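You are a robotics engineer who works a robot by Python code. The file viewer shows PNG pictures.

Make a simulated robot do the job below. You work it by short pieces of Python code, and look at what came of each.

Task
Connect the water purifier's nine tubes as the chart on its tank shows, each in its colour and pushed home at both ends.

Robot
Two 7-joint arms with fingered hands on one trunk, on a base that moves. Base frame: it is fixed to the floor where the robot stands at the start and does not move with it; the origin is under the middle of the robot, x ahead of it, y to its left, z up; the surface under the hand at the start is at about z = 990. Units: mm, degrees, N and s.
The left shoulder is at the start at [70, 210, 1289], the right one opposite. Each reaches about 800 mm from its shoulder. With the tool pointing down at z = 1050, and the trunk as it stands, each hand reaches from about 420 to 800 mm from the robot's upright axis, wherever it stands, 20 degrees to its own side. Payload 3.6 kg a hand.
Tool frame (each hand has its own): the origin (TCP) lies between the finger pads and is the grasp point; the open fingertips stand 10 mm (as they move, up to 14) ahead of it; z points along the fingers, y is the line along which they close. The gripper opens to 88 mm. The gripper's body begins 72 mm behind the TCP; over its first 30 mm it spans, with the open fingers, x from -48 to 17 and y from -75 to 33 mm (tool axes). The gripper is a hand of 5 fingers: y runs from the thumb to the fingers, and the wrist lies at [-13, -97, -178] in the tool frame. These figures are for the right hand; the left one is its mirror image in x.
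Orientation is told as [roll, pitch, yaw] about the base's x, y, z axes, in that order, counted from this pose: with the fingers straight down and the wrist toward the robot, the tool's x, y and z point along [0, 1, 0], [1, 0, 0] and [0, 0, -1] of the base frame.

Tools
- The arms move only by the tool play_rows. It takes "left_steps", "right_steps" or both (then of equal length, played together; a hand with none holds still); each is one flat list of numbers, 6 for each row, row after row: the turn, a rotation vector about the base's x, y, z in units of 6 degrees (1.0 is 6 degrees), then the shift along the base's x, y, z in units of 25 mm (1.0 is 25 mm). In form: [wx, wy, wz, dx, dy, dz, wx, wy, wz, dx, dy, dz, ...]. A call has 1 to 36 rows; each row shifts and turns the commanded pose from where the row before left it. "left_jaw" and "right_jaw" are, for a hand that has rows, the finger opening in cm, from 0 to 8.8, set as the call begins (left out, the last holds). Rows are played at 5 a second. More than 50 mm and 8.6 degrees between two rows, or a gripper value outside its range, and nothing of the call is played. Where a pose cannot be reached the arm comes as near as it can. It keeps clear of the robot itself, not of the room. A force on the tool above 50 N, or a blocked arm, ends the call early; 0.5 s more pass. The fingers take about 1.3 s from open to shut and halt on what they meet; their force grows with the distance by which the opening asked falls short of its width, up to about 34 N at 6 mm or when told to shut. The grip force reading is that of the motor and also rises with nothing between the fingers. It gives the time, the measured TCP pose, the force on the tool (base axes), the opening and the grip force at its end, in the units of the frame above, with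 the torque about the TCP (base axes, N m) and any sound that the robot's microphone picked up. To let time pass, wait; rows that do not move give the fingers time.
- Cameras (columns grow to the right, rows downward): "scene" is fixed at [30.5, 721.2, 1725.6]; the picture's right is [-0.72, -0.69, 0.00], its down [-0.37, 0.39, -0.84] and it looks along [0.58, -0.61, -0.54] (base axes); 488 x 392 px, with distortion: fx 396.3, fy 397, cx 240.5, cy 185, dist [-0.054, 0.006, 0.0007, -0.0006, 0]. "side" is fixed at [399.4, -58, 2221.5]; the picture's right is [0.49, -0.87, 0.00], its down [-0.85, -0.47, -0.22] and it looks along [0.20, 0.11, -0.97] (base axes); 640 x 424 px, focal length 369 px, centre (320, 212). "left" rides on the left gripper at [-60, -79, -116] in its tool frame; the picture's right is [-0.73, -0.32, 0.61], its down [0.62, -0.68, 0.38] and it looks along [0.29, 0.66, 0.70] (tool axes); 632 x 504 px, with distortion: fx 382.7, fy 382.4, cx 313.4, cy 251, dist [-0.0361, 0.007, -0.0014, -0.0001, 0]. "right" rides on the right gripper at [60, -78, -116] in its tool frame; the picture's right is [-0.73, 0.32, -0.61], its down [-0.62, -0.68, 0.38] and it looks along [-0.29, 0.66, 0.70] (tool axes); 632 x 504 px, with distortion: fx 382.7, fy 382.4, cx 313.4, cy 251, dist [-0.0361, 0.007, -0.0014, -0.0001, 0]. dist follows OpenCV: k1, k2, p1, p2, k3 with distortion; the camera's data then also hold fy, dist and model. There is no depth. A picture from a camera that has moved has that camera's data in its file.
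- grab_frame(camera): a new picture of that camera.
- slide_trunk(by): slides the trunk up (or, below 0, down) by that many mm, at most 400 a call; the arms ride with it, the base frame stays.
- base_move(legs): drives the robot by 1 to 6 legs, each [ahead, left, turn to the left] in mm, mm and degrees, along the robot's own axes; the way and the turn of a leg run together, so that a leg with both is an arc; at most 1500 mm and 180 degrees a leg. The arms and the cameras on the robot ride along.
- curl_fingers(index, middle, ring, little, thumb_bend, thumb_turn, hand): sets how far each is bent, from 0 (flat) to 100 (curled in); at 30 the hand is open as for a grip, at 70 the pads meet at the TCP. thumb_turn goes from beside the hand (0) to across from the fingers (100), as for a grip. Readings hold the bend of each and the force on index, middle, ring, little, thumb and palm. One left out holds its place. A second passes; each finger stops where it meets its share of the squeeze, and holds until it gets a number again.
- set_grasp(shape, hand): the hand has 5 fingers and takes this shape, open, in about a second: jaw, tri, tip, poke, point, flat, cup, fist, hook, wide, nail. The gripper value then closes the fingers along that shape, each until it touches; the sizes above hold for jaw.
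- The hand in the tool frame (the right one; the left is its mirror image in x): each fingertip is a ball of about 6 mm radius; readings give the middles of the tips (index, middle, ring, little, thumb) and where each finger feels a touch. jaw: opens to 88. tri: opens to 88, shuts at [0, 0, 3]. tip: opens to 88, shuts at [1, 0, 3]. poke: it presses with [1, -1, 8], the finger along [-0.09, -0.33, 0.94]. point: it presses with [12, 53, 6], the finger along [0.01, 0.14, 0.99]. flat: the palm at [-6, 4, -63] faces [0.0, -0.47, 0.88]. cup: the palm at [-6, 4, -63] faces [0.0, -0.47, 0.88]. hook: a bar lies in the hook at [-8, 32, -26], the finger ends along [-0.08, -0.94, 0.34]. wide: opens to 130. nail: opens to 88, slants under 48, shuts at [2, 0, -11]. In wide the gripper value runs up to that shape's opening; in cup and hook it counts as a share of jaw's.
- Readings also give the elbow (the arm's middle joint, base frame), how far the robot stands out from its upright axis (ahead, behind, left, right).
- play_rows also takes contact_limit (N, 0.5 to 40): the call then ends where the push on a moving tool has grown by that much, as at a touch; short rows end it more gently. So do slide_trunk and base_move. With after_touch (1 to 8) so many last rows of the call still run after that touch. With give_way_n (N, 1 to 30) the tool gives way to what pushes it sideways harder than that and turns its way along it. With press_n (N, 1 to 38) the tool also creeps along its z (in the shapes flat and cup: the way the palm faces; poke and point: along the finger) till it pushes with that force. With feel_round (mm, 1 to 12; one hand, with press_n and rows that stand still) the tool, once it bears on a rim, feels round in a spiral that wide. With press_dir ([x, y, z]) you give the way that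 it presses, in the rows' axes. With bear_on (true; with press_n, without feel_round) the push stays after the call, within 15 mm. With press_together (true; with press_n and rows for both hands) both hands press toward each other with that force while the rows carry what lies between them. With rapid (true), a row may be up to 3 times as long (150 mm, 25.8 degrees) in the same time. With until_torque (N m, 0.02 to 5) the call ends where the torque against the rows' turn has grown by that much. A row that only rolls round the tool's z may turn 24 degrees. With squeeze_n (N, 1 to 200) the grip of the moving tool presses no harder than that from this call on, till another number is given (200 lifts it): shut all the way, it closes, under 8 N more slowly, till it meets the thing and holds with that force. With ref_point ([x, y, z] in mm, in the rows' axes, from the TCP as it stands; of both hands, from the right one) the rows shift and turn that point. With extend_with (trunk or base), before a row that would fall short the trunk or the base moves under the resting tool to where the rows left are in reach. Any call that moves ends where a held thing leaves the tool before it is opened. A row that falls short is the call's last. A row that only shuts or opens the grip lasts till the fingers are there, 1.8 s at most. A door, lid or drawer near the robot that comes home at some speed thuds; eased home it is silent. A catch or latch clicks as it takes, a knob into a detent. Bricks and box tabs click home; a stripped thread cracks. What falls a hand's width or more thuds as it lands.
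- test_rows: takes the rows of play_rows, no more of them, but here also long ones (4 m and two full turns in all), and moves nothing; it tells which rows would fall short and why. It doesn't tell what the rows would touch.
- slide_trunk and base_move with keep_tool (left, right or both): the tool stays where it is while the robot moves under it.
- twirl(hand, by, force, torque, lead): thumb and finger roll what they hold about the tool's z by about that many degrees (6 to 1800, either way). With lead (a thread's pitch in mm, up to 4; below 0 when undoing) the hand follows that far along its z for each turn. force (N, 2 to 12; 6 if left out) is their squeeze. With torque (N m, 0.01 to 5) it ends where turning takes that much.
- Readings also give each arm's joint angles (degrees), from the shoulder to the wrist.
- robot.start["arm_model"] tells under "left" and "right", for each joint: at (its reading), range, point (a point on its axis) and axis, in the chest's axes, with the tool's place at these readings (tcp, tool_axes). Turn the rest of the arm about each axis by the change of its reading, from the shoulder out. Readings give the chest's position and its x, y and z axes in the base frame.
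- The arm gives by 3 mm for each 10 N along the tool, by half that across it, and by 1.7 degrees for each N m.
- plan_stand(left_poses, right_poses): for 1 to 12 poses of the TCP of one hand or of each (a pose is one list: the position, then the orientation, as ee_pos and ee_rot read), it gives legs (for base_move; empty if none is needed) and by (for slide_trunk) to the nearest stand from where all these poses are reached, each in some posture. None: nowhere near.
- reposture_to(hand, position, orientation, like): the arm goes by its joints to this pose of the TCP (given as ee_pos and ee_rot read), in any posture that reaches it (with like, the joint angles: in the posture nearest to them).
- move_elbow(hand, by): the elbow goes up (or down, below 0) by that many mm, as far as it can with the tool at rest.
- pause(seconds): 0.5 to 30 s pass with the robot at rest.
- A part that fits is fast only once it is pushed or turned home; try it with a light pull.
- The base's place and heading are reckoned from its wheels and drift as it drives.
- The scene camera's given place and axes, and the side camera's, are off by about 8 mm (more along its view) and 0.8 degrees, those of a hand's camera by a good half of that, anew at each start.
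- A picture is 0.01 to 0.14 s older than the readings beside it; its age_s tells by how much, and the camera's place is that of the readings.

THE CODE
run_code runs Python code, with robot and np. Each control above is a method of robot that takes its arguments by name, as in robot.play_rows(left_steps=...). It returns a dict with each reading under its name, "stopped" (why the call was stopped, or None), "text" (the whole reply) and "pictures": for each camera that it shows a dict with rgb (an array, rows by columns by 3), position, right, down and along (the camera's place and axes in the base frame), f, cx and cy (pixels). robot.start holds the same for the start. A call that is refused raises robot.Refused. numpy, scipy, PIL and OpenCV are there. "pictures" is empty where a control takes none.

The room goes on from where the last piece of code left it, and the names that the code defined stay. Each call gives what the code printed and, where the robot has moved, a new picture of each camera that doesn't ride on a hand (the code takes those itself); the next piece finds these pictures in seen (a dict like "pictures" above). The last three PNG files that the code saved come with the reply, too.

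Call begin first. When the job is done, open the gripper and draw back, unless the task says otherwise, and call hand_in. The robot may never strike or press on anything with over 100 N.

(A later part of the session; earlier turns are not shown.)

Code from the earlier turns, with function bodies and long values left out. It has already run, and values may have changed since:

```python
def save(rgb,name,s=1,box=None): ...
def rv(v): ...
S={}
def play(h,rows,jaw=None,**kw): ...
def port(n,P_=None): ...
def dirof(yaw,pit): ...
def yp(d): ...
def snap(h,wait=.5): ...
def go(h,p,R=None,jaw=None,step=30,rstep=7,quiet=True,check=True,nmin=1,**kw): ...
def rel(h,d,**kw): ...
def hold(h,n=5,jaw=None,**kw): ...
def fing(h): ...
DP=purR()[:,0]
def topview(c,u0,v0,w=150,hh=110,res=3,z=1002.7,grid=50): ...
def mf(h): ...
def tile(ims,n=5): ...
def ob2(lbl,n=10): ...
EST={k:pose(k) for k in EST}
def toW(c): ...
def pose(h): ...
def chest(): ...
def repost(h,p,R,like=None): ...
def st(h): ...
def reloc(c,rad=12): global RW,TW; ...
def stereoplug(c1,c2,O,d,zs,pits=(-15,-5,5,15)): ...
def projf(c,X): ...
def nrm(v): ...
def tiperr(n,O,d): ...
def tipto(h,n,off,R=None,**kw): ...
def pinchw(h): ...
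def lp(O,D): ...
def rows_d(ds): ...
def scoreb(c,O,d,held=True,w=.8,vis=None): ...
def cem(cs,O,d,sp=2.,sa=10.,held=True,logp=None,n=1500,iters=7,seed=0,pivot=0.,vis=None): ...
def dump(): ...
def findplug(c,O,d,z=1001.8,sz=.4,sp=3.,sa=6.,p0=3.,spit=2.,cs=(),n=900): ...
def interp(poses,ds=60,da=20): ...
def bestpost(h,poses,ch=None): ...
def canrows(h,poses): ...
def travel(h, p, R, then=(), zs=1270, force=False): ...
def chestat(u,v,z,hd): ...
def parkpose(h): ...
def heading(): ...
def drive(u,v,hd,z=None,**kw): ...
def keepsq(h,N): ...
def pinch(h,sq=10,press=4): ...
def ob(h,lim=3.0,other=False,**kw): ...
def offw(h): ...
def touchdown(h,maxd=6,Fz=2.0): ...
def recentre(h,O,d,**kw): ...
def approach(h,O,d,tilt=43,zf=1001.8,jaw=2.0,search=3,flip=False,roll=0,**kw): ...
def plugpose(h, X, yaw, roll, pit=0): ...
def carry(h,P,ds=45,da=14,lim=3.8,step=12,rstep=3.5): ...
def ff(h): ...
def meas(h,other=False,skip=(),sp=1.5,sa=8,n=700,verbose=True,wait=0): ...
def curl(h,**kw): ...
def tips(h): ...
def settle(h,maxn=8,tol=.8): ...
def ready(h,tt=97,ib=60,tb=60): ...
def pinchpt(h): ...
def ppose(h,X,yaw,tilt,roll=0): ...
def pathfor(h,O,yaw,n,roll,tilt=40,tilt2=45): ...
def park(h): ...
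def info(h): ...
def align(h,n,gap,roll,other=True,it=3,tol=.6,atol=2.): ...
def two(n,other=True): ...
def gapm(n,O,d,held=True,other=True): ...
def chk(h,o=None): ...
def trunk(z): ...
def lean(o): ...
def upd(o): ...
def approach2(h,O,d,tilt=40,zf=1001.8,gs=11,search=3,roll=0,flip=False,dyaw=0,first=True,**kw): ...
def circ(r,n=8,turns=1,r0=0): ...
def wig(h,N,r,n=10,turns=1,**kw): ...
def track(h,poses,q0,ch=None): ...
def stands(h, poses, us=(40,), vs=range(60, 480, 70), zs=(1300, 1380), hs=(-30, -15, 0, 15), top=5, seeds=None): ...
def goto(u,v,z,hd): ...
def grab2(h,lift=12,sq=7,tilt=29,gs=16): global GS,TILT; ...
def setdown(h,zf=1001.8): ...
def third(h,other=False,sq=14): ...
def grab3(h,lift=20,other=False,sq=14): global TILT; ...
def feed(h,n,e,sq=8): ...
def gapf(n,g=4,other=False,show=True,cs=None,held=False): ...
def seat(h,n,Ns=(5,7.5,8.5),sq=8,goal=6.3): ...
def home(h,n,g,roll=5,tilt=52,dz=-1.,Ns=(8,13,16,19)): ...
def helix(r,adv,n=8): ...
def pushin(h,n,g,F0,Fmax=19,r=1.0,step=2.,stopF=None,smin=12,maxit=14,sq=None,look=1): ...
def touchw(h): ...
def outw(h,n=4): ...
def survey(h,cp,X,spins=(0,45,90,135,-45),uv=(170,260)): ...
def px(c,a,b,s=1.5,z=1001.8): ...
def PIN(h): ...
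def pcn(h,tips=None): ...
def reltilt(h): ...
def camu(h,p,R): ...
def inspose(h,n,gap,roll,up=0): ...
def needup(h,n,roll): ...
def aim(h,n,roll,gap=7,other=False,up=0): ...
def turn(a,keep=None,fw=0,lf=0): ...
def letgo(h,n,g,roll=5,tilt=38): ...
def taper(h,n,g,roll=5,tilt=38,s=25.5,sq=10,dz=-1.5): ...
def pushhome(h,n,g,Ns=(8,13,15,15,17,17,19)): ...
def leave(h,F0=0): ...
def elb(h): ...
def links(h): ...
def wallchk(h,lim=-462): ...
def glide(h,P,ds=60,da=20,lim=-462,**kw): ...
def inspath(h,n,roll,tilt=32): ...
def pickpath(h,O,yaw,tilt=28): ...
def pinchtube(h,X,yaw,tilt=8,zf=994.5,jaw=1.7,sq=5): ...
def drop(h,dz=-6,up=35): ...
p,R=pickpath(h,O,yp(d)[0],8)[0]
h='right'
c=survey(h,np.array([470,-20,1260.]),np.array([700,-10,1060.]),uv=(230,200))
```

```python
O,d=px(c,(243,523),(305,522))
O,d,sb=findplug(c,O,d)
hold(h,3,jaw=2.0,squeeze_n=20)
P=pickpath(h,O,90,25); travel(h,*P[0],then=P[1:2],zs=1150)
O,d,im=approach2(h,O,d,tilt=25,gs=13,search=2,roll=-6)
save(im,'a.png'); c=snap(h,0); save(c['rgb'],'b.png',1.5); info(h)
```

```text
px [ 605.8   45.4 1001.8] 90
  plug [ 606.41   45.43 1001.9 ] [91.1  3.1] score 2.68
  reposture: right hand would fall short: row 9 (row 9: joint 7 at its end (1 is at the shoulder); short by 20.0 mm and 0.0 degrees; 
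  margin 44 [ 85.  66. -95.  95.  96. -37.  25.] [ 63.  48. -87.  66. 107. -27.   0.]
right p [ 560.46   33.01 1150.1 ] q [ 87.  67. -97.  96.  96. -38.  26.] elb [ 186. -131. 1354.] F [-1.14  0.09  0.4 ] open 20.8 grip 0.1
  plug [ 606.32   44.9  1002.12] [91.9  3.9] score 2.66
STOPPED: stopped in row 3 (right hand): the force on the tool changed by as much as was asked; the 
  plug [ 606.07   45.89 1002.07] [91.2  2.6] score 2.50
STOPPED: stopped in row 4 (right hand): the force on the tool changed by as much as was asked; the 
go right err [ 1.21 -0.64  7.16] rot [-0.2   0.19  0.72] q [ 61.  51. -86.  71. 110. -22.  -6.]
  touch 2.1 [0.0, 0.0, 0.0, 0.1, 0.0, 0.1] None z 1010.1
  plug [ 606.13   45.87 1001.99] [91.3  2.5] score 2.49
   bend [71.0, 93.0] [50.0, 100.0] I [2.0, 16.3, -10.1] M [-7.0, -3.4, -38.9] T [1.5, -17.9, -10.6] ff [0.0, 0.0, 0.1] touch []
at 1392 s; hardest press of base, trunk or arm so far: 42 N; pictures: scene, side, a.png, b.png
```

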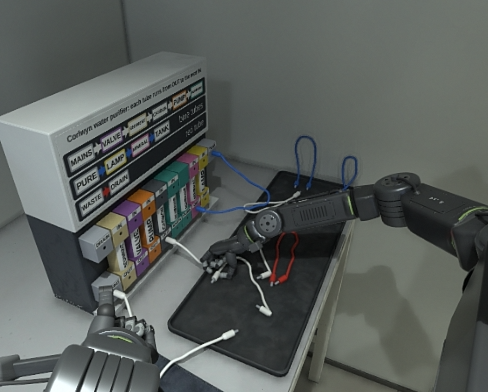

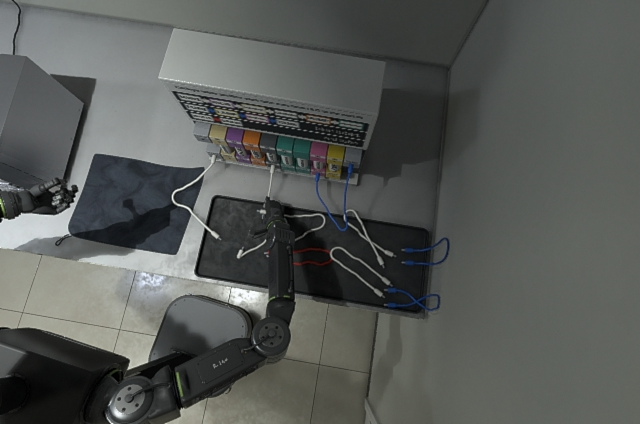

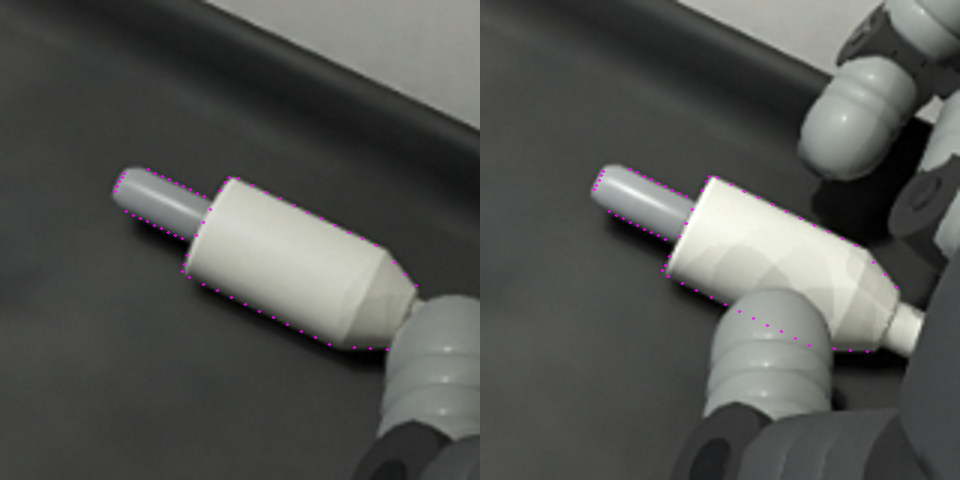

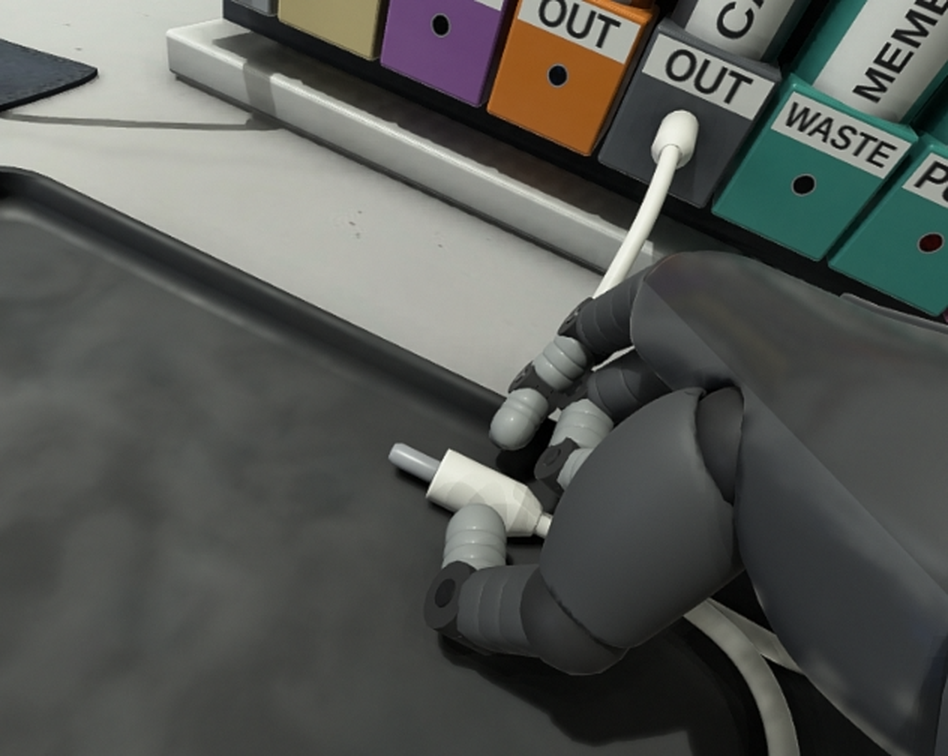

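```python
rel(h,[0,0,.8],step=2)
for dv in ([-6,0,-.5],[-7,0,-1.5],[-8,0,-2.5],[-10,0,-2]):
    rel(h,dv,step=2.5,contact_limit=3); EST[h]=pose(h); print(np.round(pinchpt(h),1),np.round(mf(h),1))
c=snap(h); save(c['rgb'],'b.png',1.5)
```

```text
[ 600.8   32.2 1009.9] [ 1.4 -0.5  2.1]
[ 594.3   31.  1008.4] [ 1.4 -0.5  2.1]
[ 588.2   33.2 1006.9] [ 1.4 -0.5  2.1]
[ 575.7   33.5 1003.6] [ 1.4 -0.5  2.1]
at 1399 s; hardest press of base, trunk or arm so far: 42 N; pictures: scene, side, b.png
```

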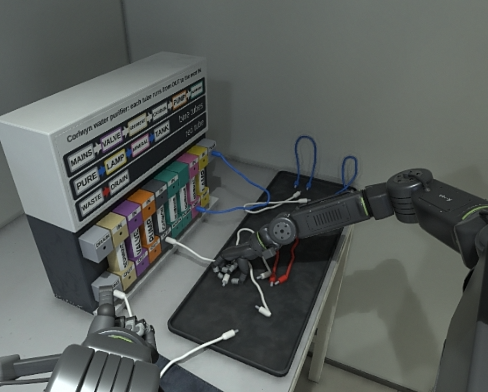

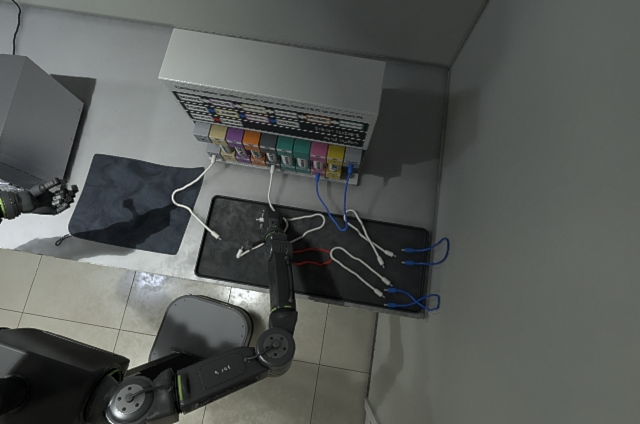

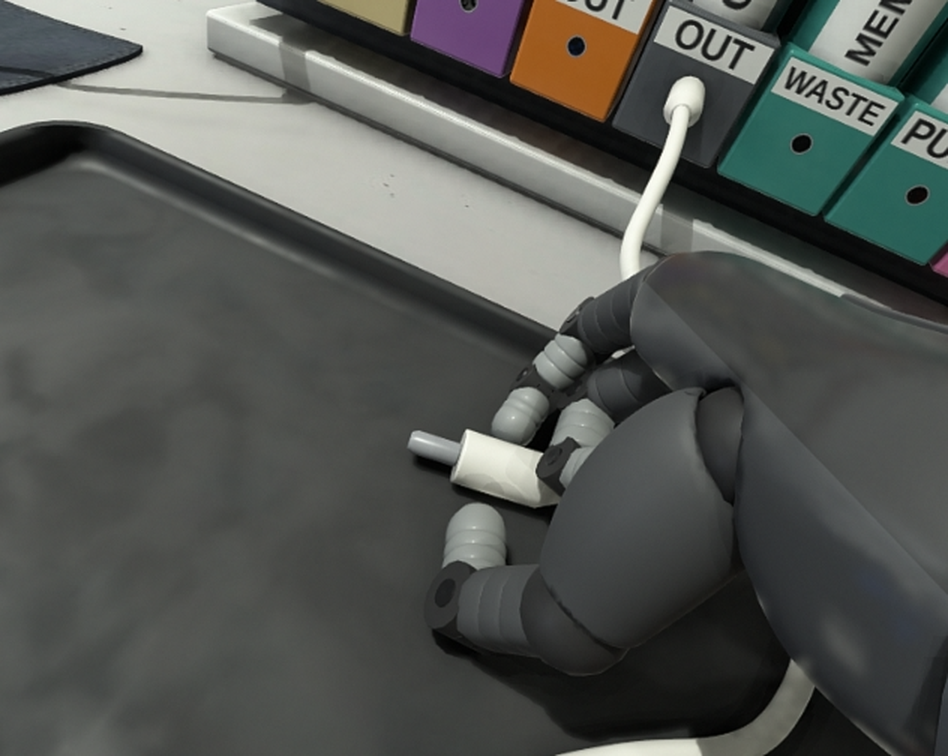

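```python
O,d=px(c,(459,456),(560,487))
rel(h,[3,0,16],step=6); c=snap(h); O,d,sb=findplug(c,O,d)
O,d,im=approach2(h,O,d,tilt=28,gs=14,search=1.5,first=False)
ims=[im[:,-480:]]
O,d,cs=grab2(h,12,tilt=28,gs=14,sq=8); info(h)
save(tile(ims,2),'a.png'); save(cs[0]['rgb'],'b.png',1.5)
```

```text
px [ 578.2   42.8 1001.8] 100
  plug [ 578.51   42.2  1001.9 ] [100.5   1.2] score 2.29
  plug [ 577.65   42.02 1002.19] [101.1   3.5] score 2.48
  touch 2.5 [0.7, 1.0, 0.1, 0.0, 0.0, 0.1] [[-2.3, 11.9, -4.7], [-8.7, 1.1, -19.8], None, None, None] z 1000.4
  plug [ 578.62   43.1  1002.63] [98.2  5.1] score 2.52
  t1413 tip [ 573.2   54.  1017.4] yp [102.6   4.6] tilt 23.1 side -1.4 s 15.1 out -2.3 sc 2.16 ff 3.8 0.1 3.9 op 8.8
   bend [74.0, 98.0] [50.0, 100.0] I [2.2, 9.1, -9.3] M [-6.9, -2.1, -46.2] T [2.3, -13.3, -12.0] ff [3.8, 0.1, 3.9] touch [[3.0, 4.8, -11.3], [2.4, -9.0, -12.4]]
at 1413 s; hardest press of base, trunk or arm so far: 42 N; pictures: scene, side, a.png, b.png
```

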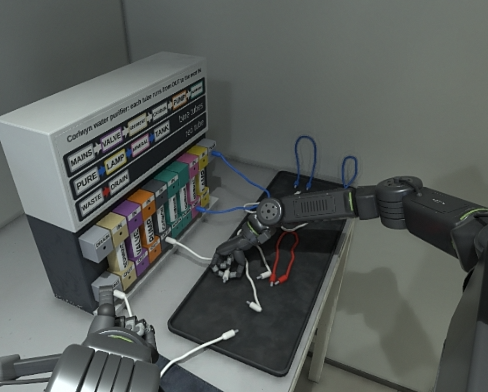

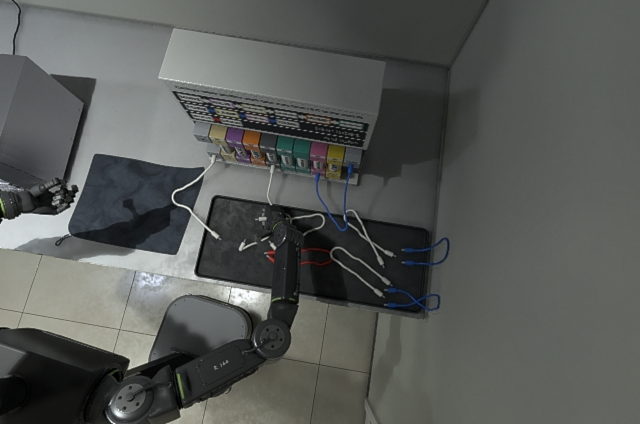

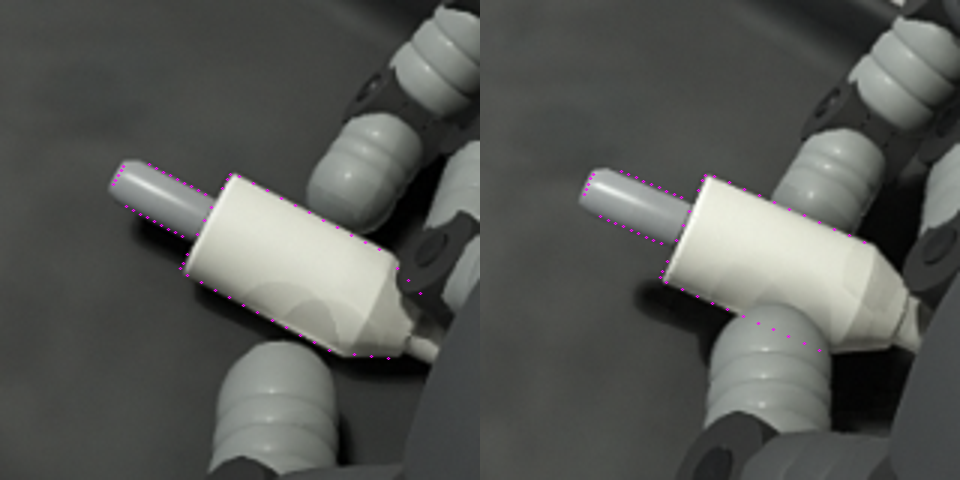

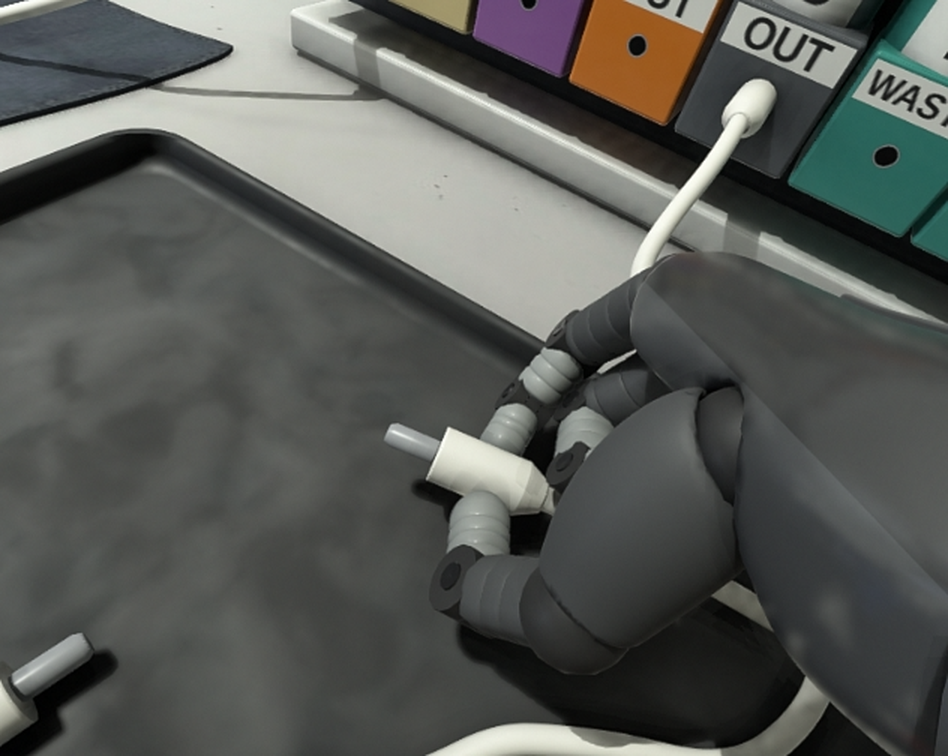

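```python
def upv(h,roll): return rv(DP*roll*(1 if h=='right' else -1))@np.array([0,0,1.])
def letgo(h,n,g,roll=5,tilt=38):
    U=upv(h,roll); f=max(0,-mf(h)@DP); play(h,rows_d([-DP*f*.5/3]*3)+[[0]*6]*2); hold(h,5,jaw=2.2); EST[h]=pose(h)
    p=EST[h][0]-DP*10+8*U
    for k in range(2):
        if np.linalg.norm(EST[h][0]-p)>4: go(h,p,step=5,contact_limit=5)
    p,R=ppose(h,port(n)-DP*(g+30),-1.4,tilt,roll); go(h,p+9*U,R,step=6,rstep=3); hold(h,2)
    return gapf(n,g)
def taper(h,n,g,roll=5,tilt=38,s=25.5,sq=10,dz=-1.5):
    U=upv(h,roll); O,d=S['plug']; X=O-d*s; X0=port(n)-DP*(g+s); X=(X+X0)/2+dz*U
    p,R=ppose(h,X,-1.4,tilt,roll); go(h,p,R,step=3,contact_limit=3)
    for k in range(2):
        hold(h,3); F0=mf(h); hold(h,7,jaw=0,squeeze_n=sq); w=outw(h); hold(h,3); info(h); print('   out',w,'F',np.round(mf(h)-F0,1))
        if w is not None and -3.5<w<1.2 or k: break
        hold(h,4,jaw=2.0); rel(h,-U*np.clip((w if w is not None else 3)*.6+.7,-2.5,3),step=2)
    return F0
def leave(h,F0=0,roll=5):
    f=max(0,-(mf(h)-F0)@DP); play(h,rows_d([-DP*f*.6/4]*4)+[[0]*6]*2); hold(h,5,jaw=2.2,squeeze_n=20); EST[h]=pose(h)
    p=EST[h][0]-DP*10+22*upv(h,roll)
    for k in range(2):
        if np.linalg.norm(EST[h][0]-p)>5: go(h,p,step=8,contact_limit=6)
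n='B3'; roll=12; ims=[]
P=[ppose(h,[590,95,1040],80,28),ppose(h,[660,85,1065],25,28,roll),ppose(h,[690,72,1063],0,28,roll)]
print(canrows(h,P+[inspose(h,n,-6,roll,5)]))
O,d,cs=carry(h,P,ds=60,da=22,lim=4.5)
up=needup(h,n,roll); print('up',up)
go(h,*inspose(h,n,22,roll,up),step=8,rstep=3); O,d,cs=ob(h,4.5)
save(tile(ims,4),'a.png',.5); save(cs[0]['rgb'],'b.png',1.5); st(h)
```

```text
(True, 'every row is in reach')
  t1415 tip [ 583.3   88.8 1030.6] yp [93.1  3.9] tilt 23.8 side -2.2 s 14.8 out -1.7 sc 2.16 ff 4.0 0.1 4.1 op 6.9
  t1416 tip [ 591.4  122.8 1043.3] yp [82.   4.2] tilt 23.9 side -2.4 s 14.9 out -0.7 sc 2.28 ff 4.0 0.1 4.1 op 7.4
  t1418 tip [ 623.8  116.8 1049.6] yp [63.1  2.4] tilt 27.1 side -1.6 s 14.5 out 0.4 sc 1.66 ff 4.3 0.0 4.1 op 7.4
  t1420 tip [ 653.3  107.4 1063.2] yp [46.2  7.5] tilt 22.2 side -3.5 s 13.6 out -2.0 sc 1.19 ff 4.2 0.0 4.2 op 8.9
  t1422 tip [ 680.1   99.5 1076.1] yp [31.6 18.5] tilt 11.1 side -10.0 s 14.6 out -2.5 sc 1.32 ff 4.0 0.0 3.9 op 9.0
  t1424 tip [ 698.8   89.2 1078.7] yp [19.4 13.5] tilt 16.1 side -9.1 s 15.1 out -6.0 sc 1.45 ff 3.2 0.1 3.5 op 9.3
  t1426 tip [ 714.    78.  1076.9] yp [13.1 14.6] tilt 15.8 side -15.6 s 14.7 out -6.9 sc 1.66 ff 2.8 0.0 2.6 op 6.4
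up 16
  t1427 tip [ 731.4   69.3 1058.1] yp [-2.3 15.3] tilt 16.5 side -14.5 s 14.3 out -6.1 sc 1.65 ff 2.7 0.0 2.5 op 6.4
right p [ 711.52   73.46 1033.7 ] q [ 70.  15. -80.  45.  39. -76. 146.] elb [ 352.   66. 1268.] F [-0.52 -0.56 -0.2 ] open 6.4 grip 4.2
at 1427 s; hardest press of base, trunk or arm so far: 42 N; pictures: scene, side, a.png, b.png
```

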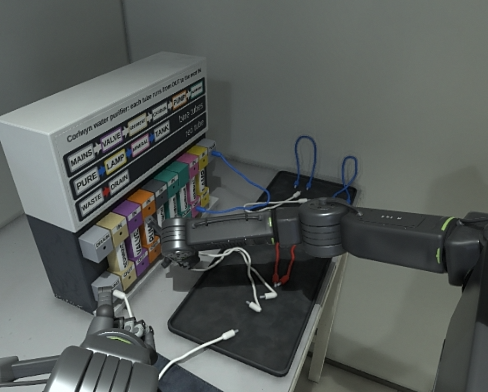

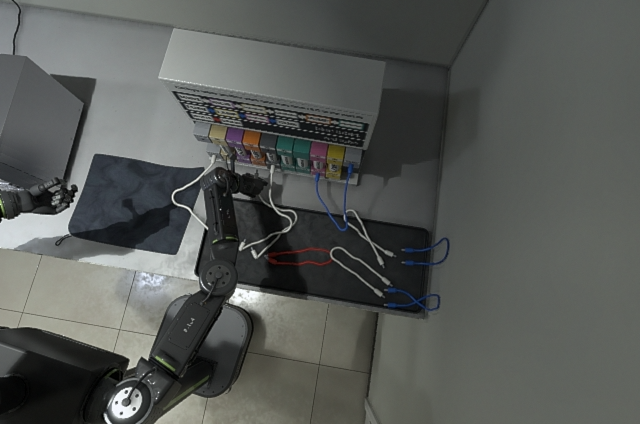

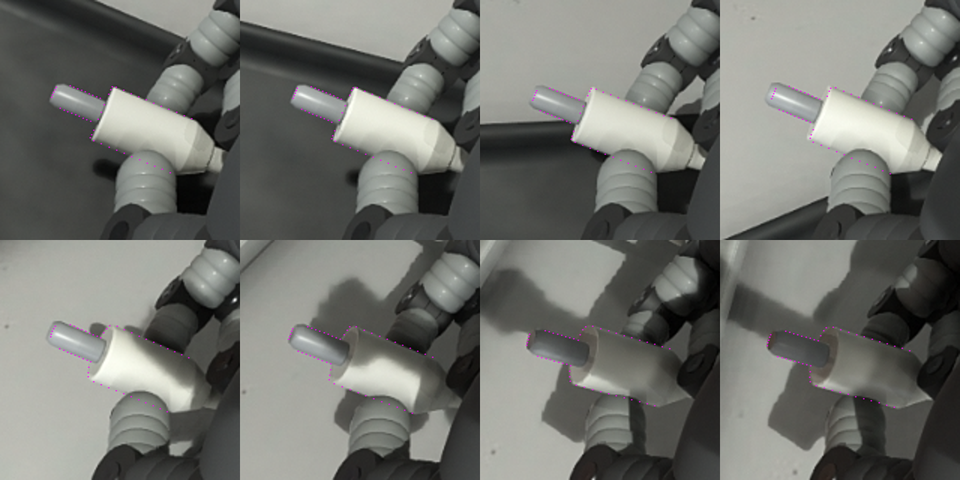

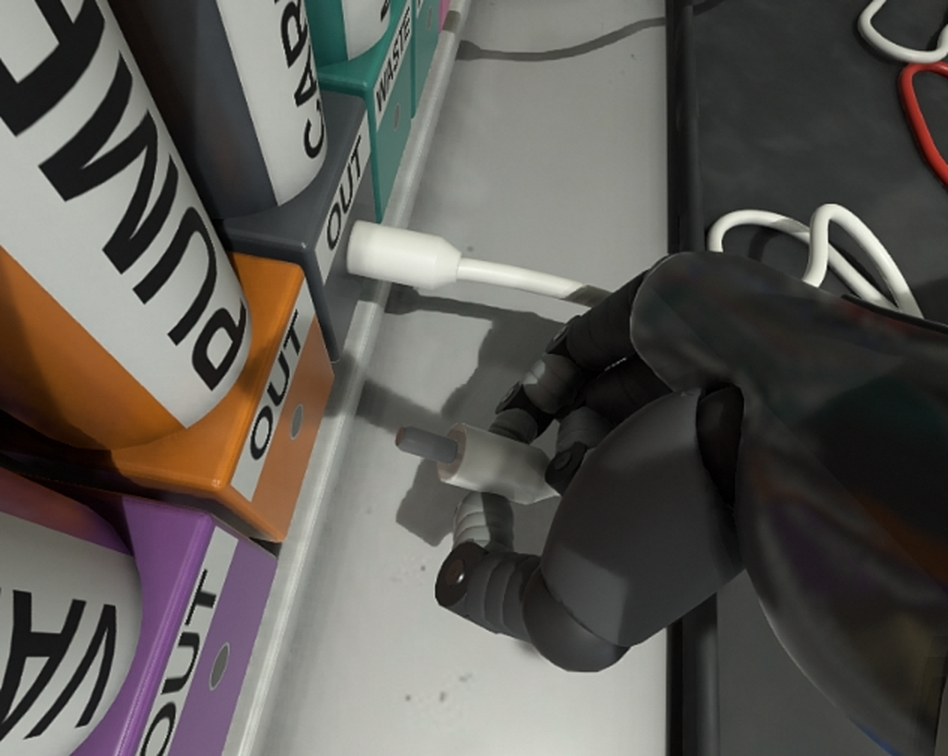

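```python
ims=[]
p,R=ppose(h,[680,108,1045],8,26,4); go(h,p,R,step=8,rstep=3); ob(h,9)
p,R=ppose(h,[680,110,1008],8,24,0); go(h,p,R,step=6,rstep=3,contact_limit=3); ob(h,9)
setdown(h,997.3)
c=snap(h); save(c['rgb'],'b.png',1.5)
```

```text
Traceback (most recent call last):
  File "code210", line 2, in <module>
    p,R=ppose(h,[680,108,1045],8,26,4); go(h,p,R,step=8,rstep=3); ob(h,9)
                                                                  ~~^^^^^
  File "code78", line 16, in ob
    if ff(h)<1: raise RuntimeError('lost')
                ^^^^^^^^^^^^^^^^^^^^^^^^^^
RuntimeError: lost
at 1429 s; hardest press of base, trunk or arm so far: 42 N; pictures: scene, side
```

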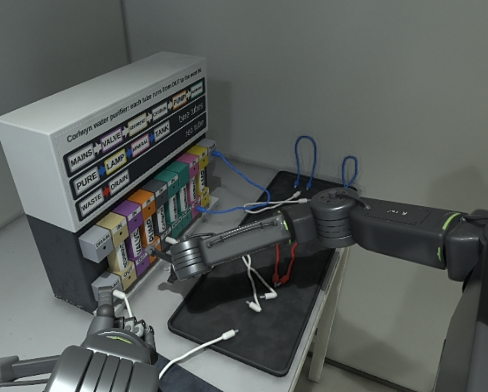

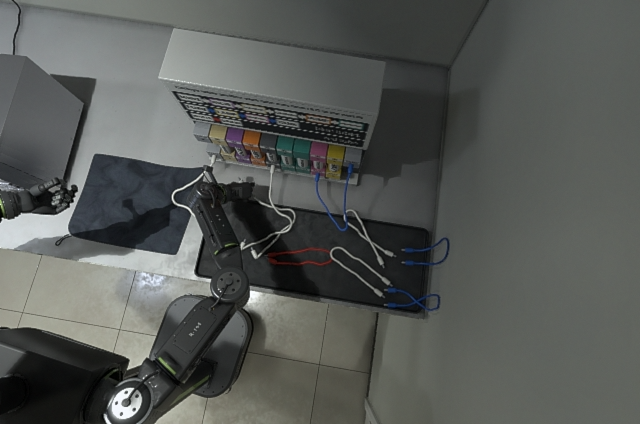

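```python
c=snap(h); save(c['rgb'],'b.png',1.5); info(h)
```

```text
bend [77.0, 100.0] [52.0, 100.0] I [3.6, 2.3, -11.7] M [-6.9, -2.6, -49.2] T [2.2, -7.1, -11.9] ff [0.0, 1.8, 0.1] touch [[-5.1, 2.6, -27.3]]
at 1430 s; hardest press of base, trunk or arm so far: 42 N; pictures: scene, side, b.png
```

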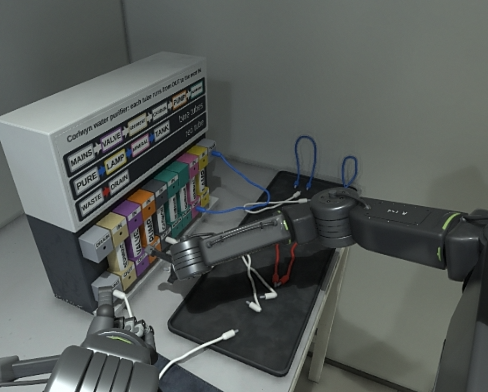

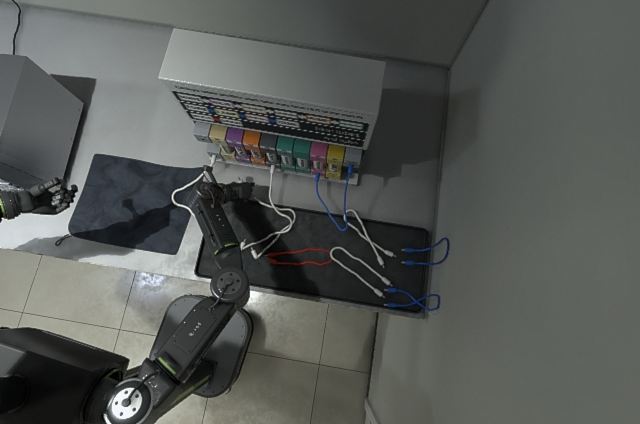

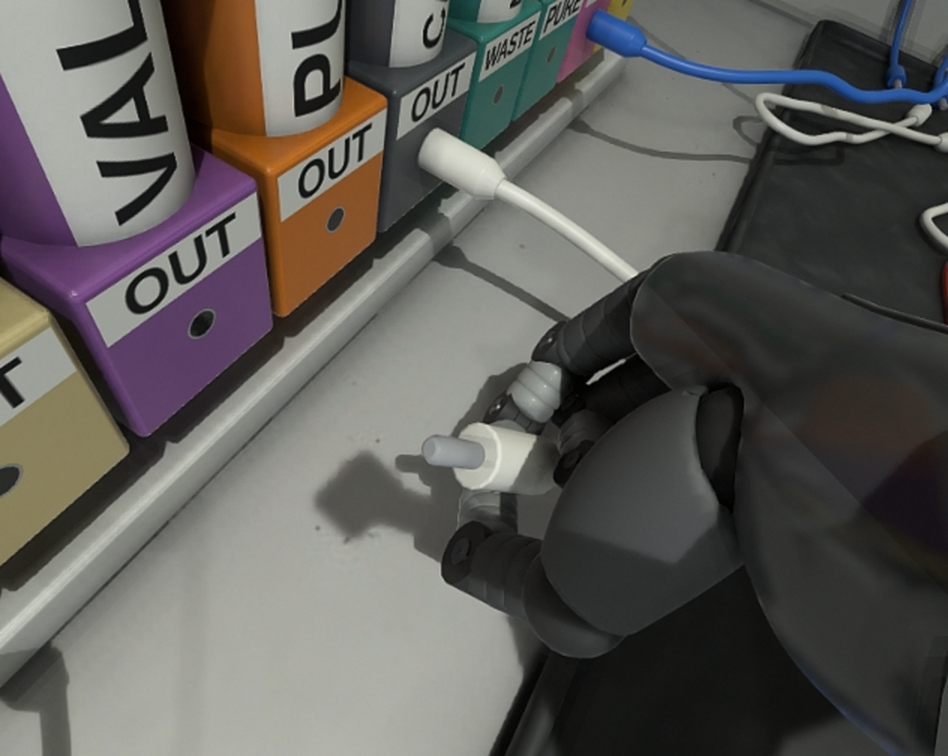

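```python
p,R=ppose(h,[682,112,1004],8,20,0); go(h,p,R,step=6,rstep=3,contact_limit=3)
hold(h,6,jaw=2.6,squeeze_n=20); EST[h]=pose(h)
rel(h,[-8,0,25],step=6,contact_limit=6)
c=snap(h); save(c['rgb'],'b.png',1.5); info(h)
```

```text
bend [69.0, 93.0] [50.0, 100.0] I [1.9, 19.0, -10.0] M [-7.1, -2.4, -40.5] T [1.3, -20.2, -11.2] ff [0.0, 0.0, 0.0] touch []
at 1437 s; hardest press of base, trunk or arm so far: 42 N; pictures: scene, side, b.png
```

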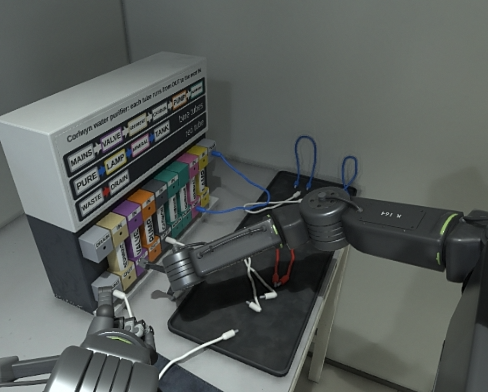

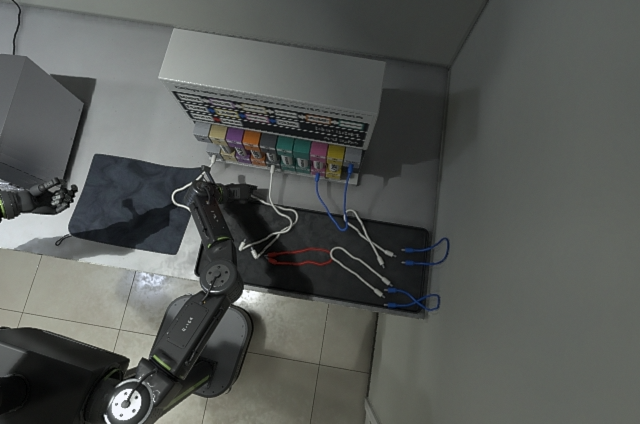

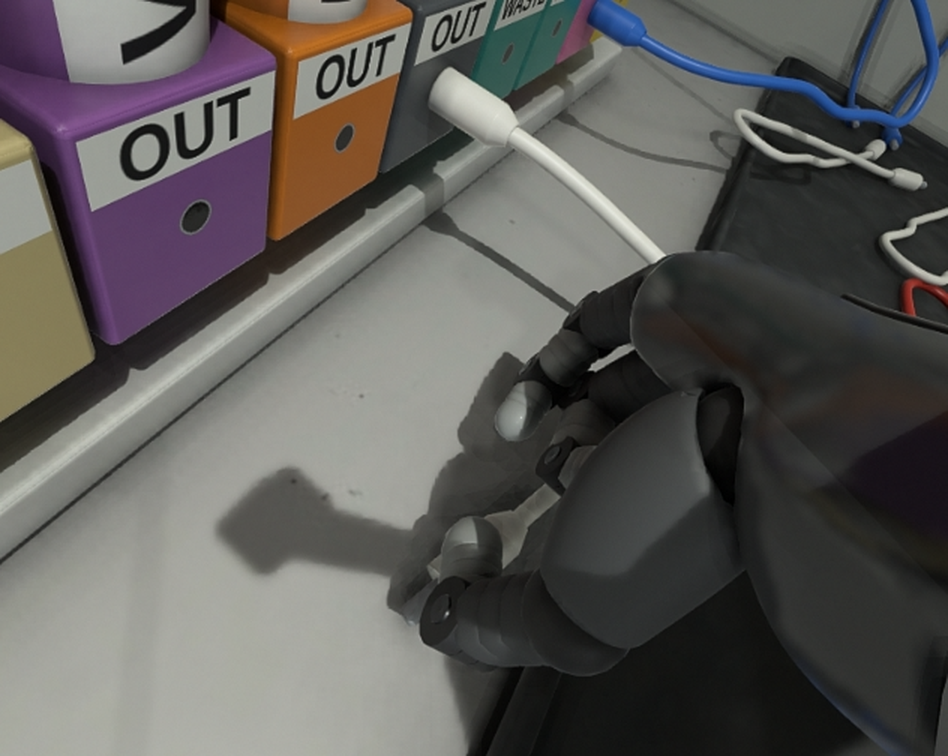

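```python
p,R=ppose(h,[620,100,1100],50,20,0); go(h,p,R,step=15)
c=survey(h,np.array([450,20,1280.]),np.array([590,20,1000.]),uv=(200,200))
save(c['rgb'],'a.png',1.5); save(topview(c,570,20,w=220,hh=170,res=2.2),'b.png')
```

```text
at 1443 s; hardest press of base, trunk or arm so far: 42 N; pictures: scene, side, a.png, b.png
```

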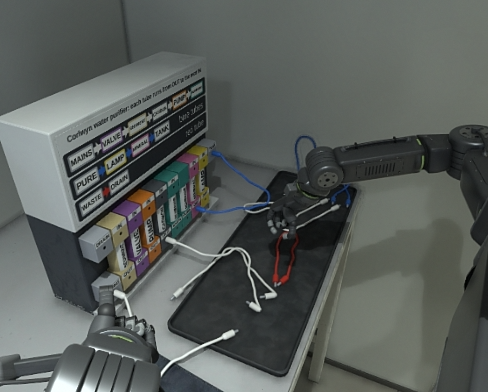

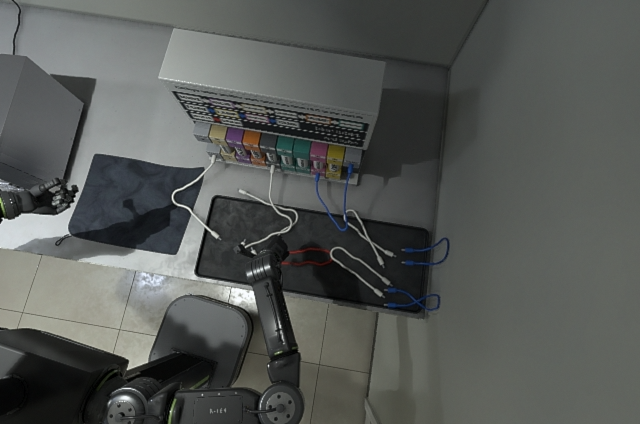

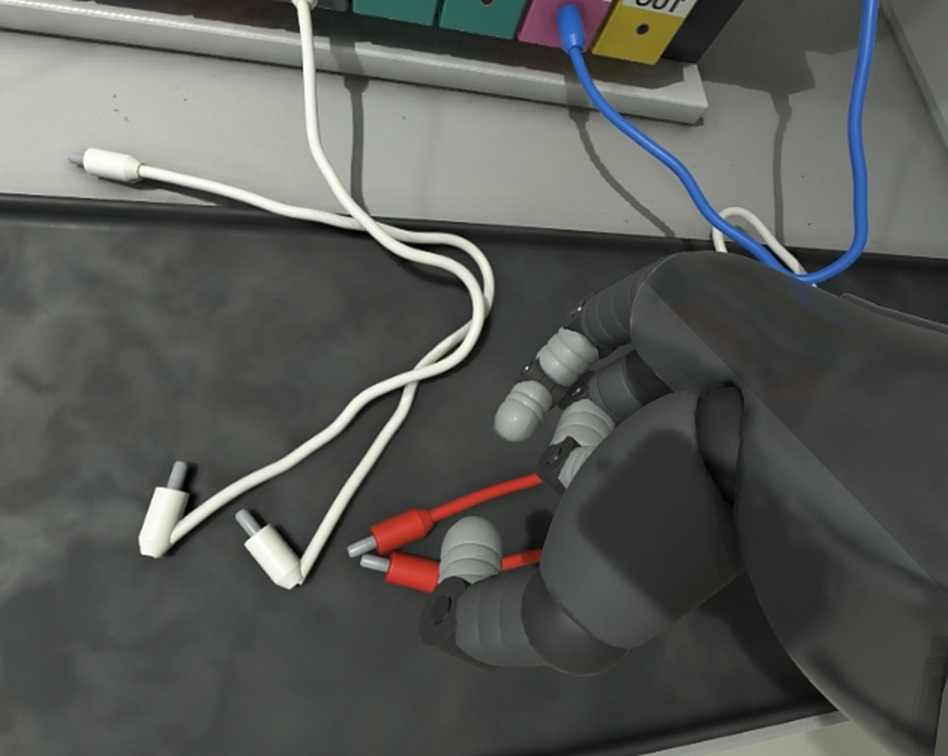

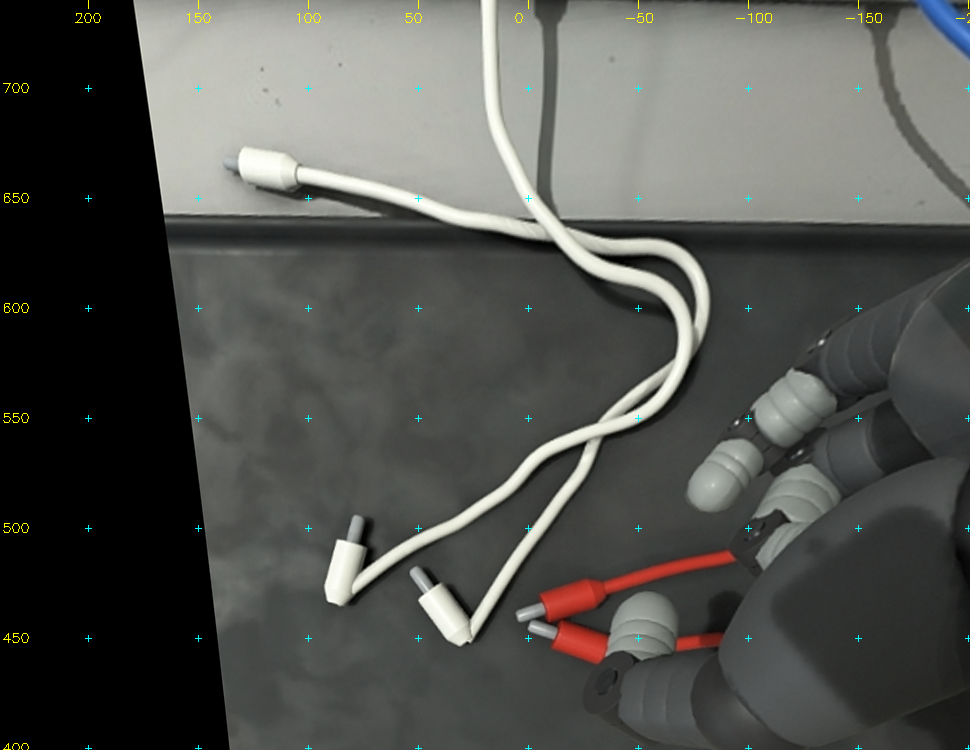

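```python
O,d=px(c,(86,160),(140,171),z=997.3)
O,d,sb=findplug(c,O,d,997.5,p0=0,spit=5,sz=1)
hold(h,3,jaw=2.0,squeeze_n=20)
P=pickpath(h,O,yp(d)[0]-8,28); travel(h,*P[0],then=P[1:2],zs=1150)
O,d,im=approach2(h,O,d,tilt=28,gs=14,zf=997.5,search=2,roll=9,dyaw=-8,p0=0,spit=5,sz=1)
save(im,'a.png'); c=snap(h,0); save(c['rgb'],'b.png',1.5); info(h)
```

```text
px [669.3 132.3 997.3] 80
  plug [670.3  130.17 995.59] [74.3 -7.5] score 1.41
  plug [669.55 129.68 994.83] [71.5 -8.5] score 1.44
STOPPED: stopped in row 3 (right hand): the force on the tool changed by as much as was asked; the 
  plug [667.94 130.25 995.76] [71.1 -5.1] score 1.41
STOPPED: stopped in row 4 (right hand): the force on the tool changed by as much as was asked; the 
go right err [3.49 0.41 7.6 ] rot [0.18 0.13 0.22] q [  77.   33. -109.   67.   68.  -27.   82.]
  touch 2.2 [0.0, 0.0, 0.0, 0.0, 2.8, 0.0] [None, None, None, None, [-3.5, -28.7, -9.0]] z 1006.1
  plug [665.95 129.09 995.84] [69.5 -1.4] score 1.38
   bend [71.0, 93.0] [50.0, 100.0] I [1.7, 16.4, -9.1] M [-7.1, -2.4, -40.5] T [1.6, -15.1, -12.5] ff [0.0, 0.0, 3.4] touch [[-2.7, -22.9, -8.0]]
at 1456 s; hardest press of base, trunk or arm so far: 42 N; pictures: scene, side, a.png, b.png
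```

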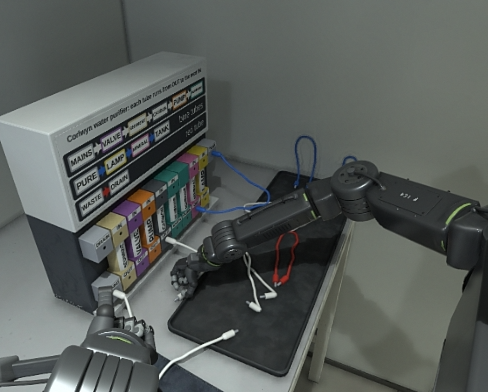

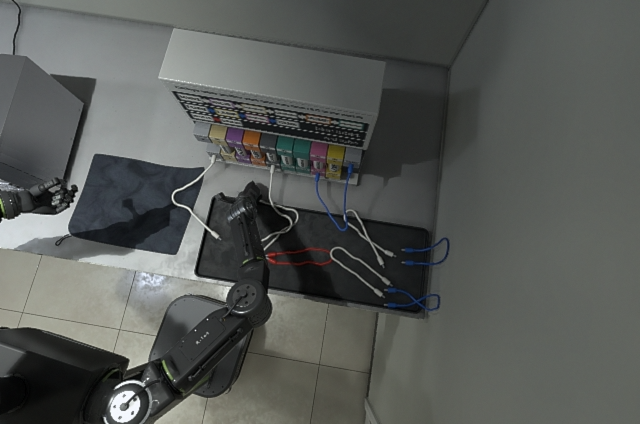

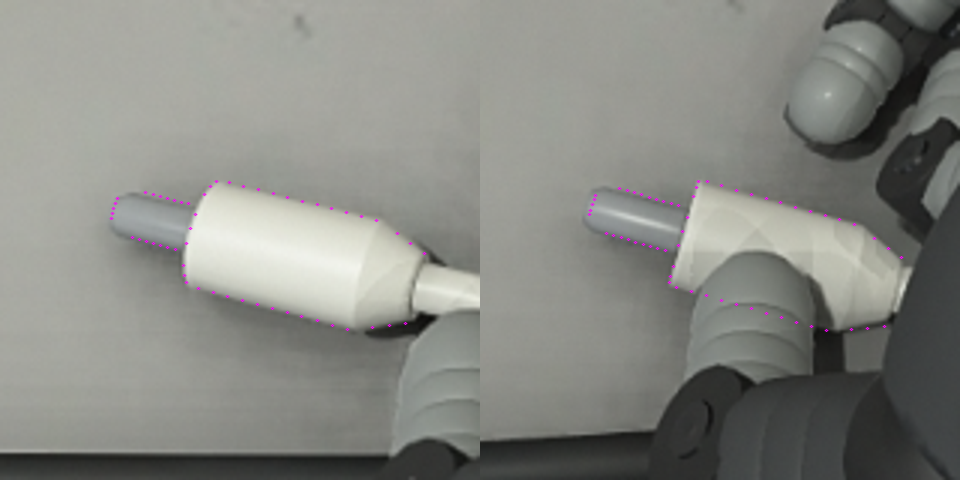

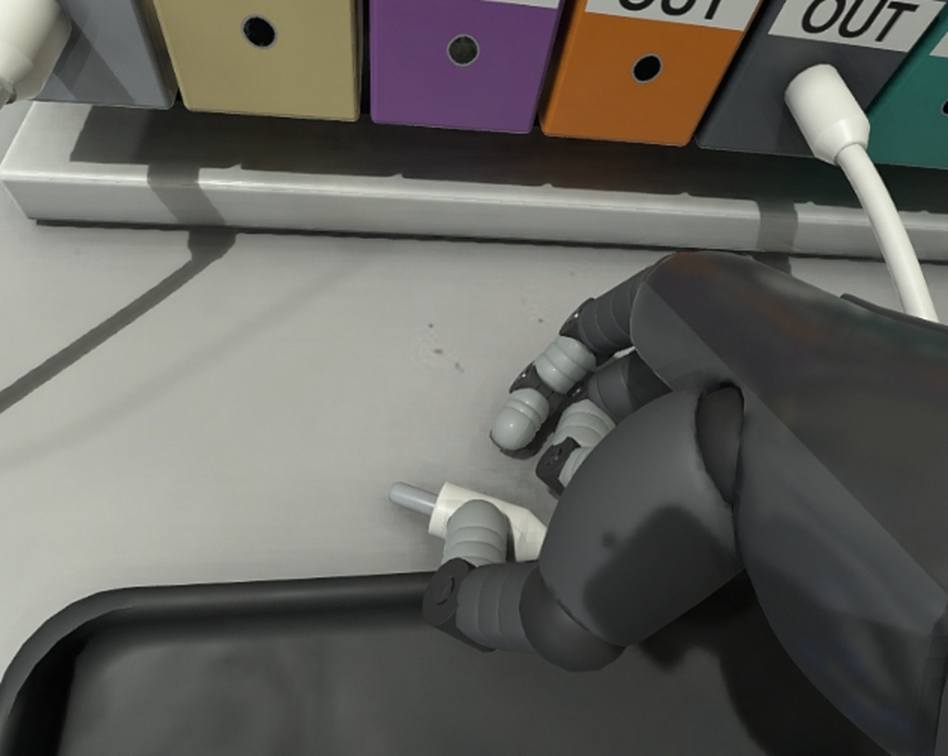

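```python
rel(h,[0,0,35],step=10)
upd(robot.set_grasp(shape='tip',hand=h)); hold(h,6,jaw=2.1,squeeze_n=20); EST[h]=pose(h)
O=np.array([667.5,130,996.5]); d=dirof(73,-4)
O,d,im=approach2(h,O,d,tilt=25,gs=12,zf=997.3,search=2,p0=-3,spit=4,sz=.6)
save(im,'a.png'); c=snap(h,0); save(c['rgb'],'b.png',1.5); info(h)
```

```text
plug [659.89 128.26 995.57] [76.7 -5.6] score 1.32
STOPPED: stopped in row 3 (right hand): the force on the tool changed by as much as was asked; the 
go right err [2.06 0.33 8.92] rot [ 0.15 -0.24 -0.36] q [  80.   38. -111.   74.   62.  -20.   74.]
  plug [659.65 127.54 995.33] [77.5 -8.5] score 1.03
  plug [659.74 127.49 995.21] [77.4 -8.3] score 1.03
Traceback (most recent call last):
  File "code215", line 4, in <module>
    O,d,im=approach2(h,O,d,tilt=25,gs=12,zf=997.3,search=2,p0=-3,spit=4,sz=.6)
           ~~~~~~~~~^^^^^^^^^^^^^^^^^^^^^^^^^^^^^^^^^^^^^^^^^^^^^^^^^^^^^^^^^^
  File "code131", line 20, in approach2
    c=snap(h); O,d=fp(c,O,d,1.0,1.5,500)
                   ~~^^^^^^^^^^^^^^^^^^^
  File "code131", line 11, in fp
    if sb<1.1: save(showplug([c],O1,d1),'a.png'); save(c['rgb'],'b.png',1.5); raise RuntimeError('poor fit')
                                                                              ^^^^^^^^^^^^^^^^^^^^^^^^^^^^^^
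RuntimeError: poor fit
at 1465 s; hardest press of base, trunk or arm so far: 42 N; pictures: scene, side, a.png, b.png
```

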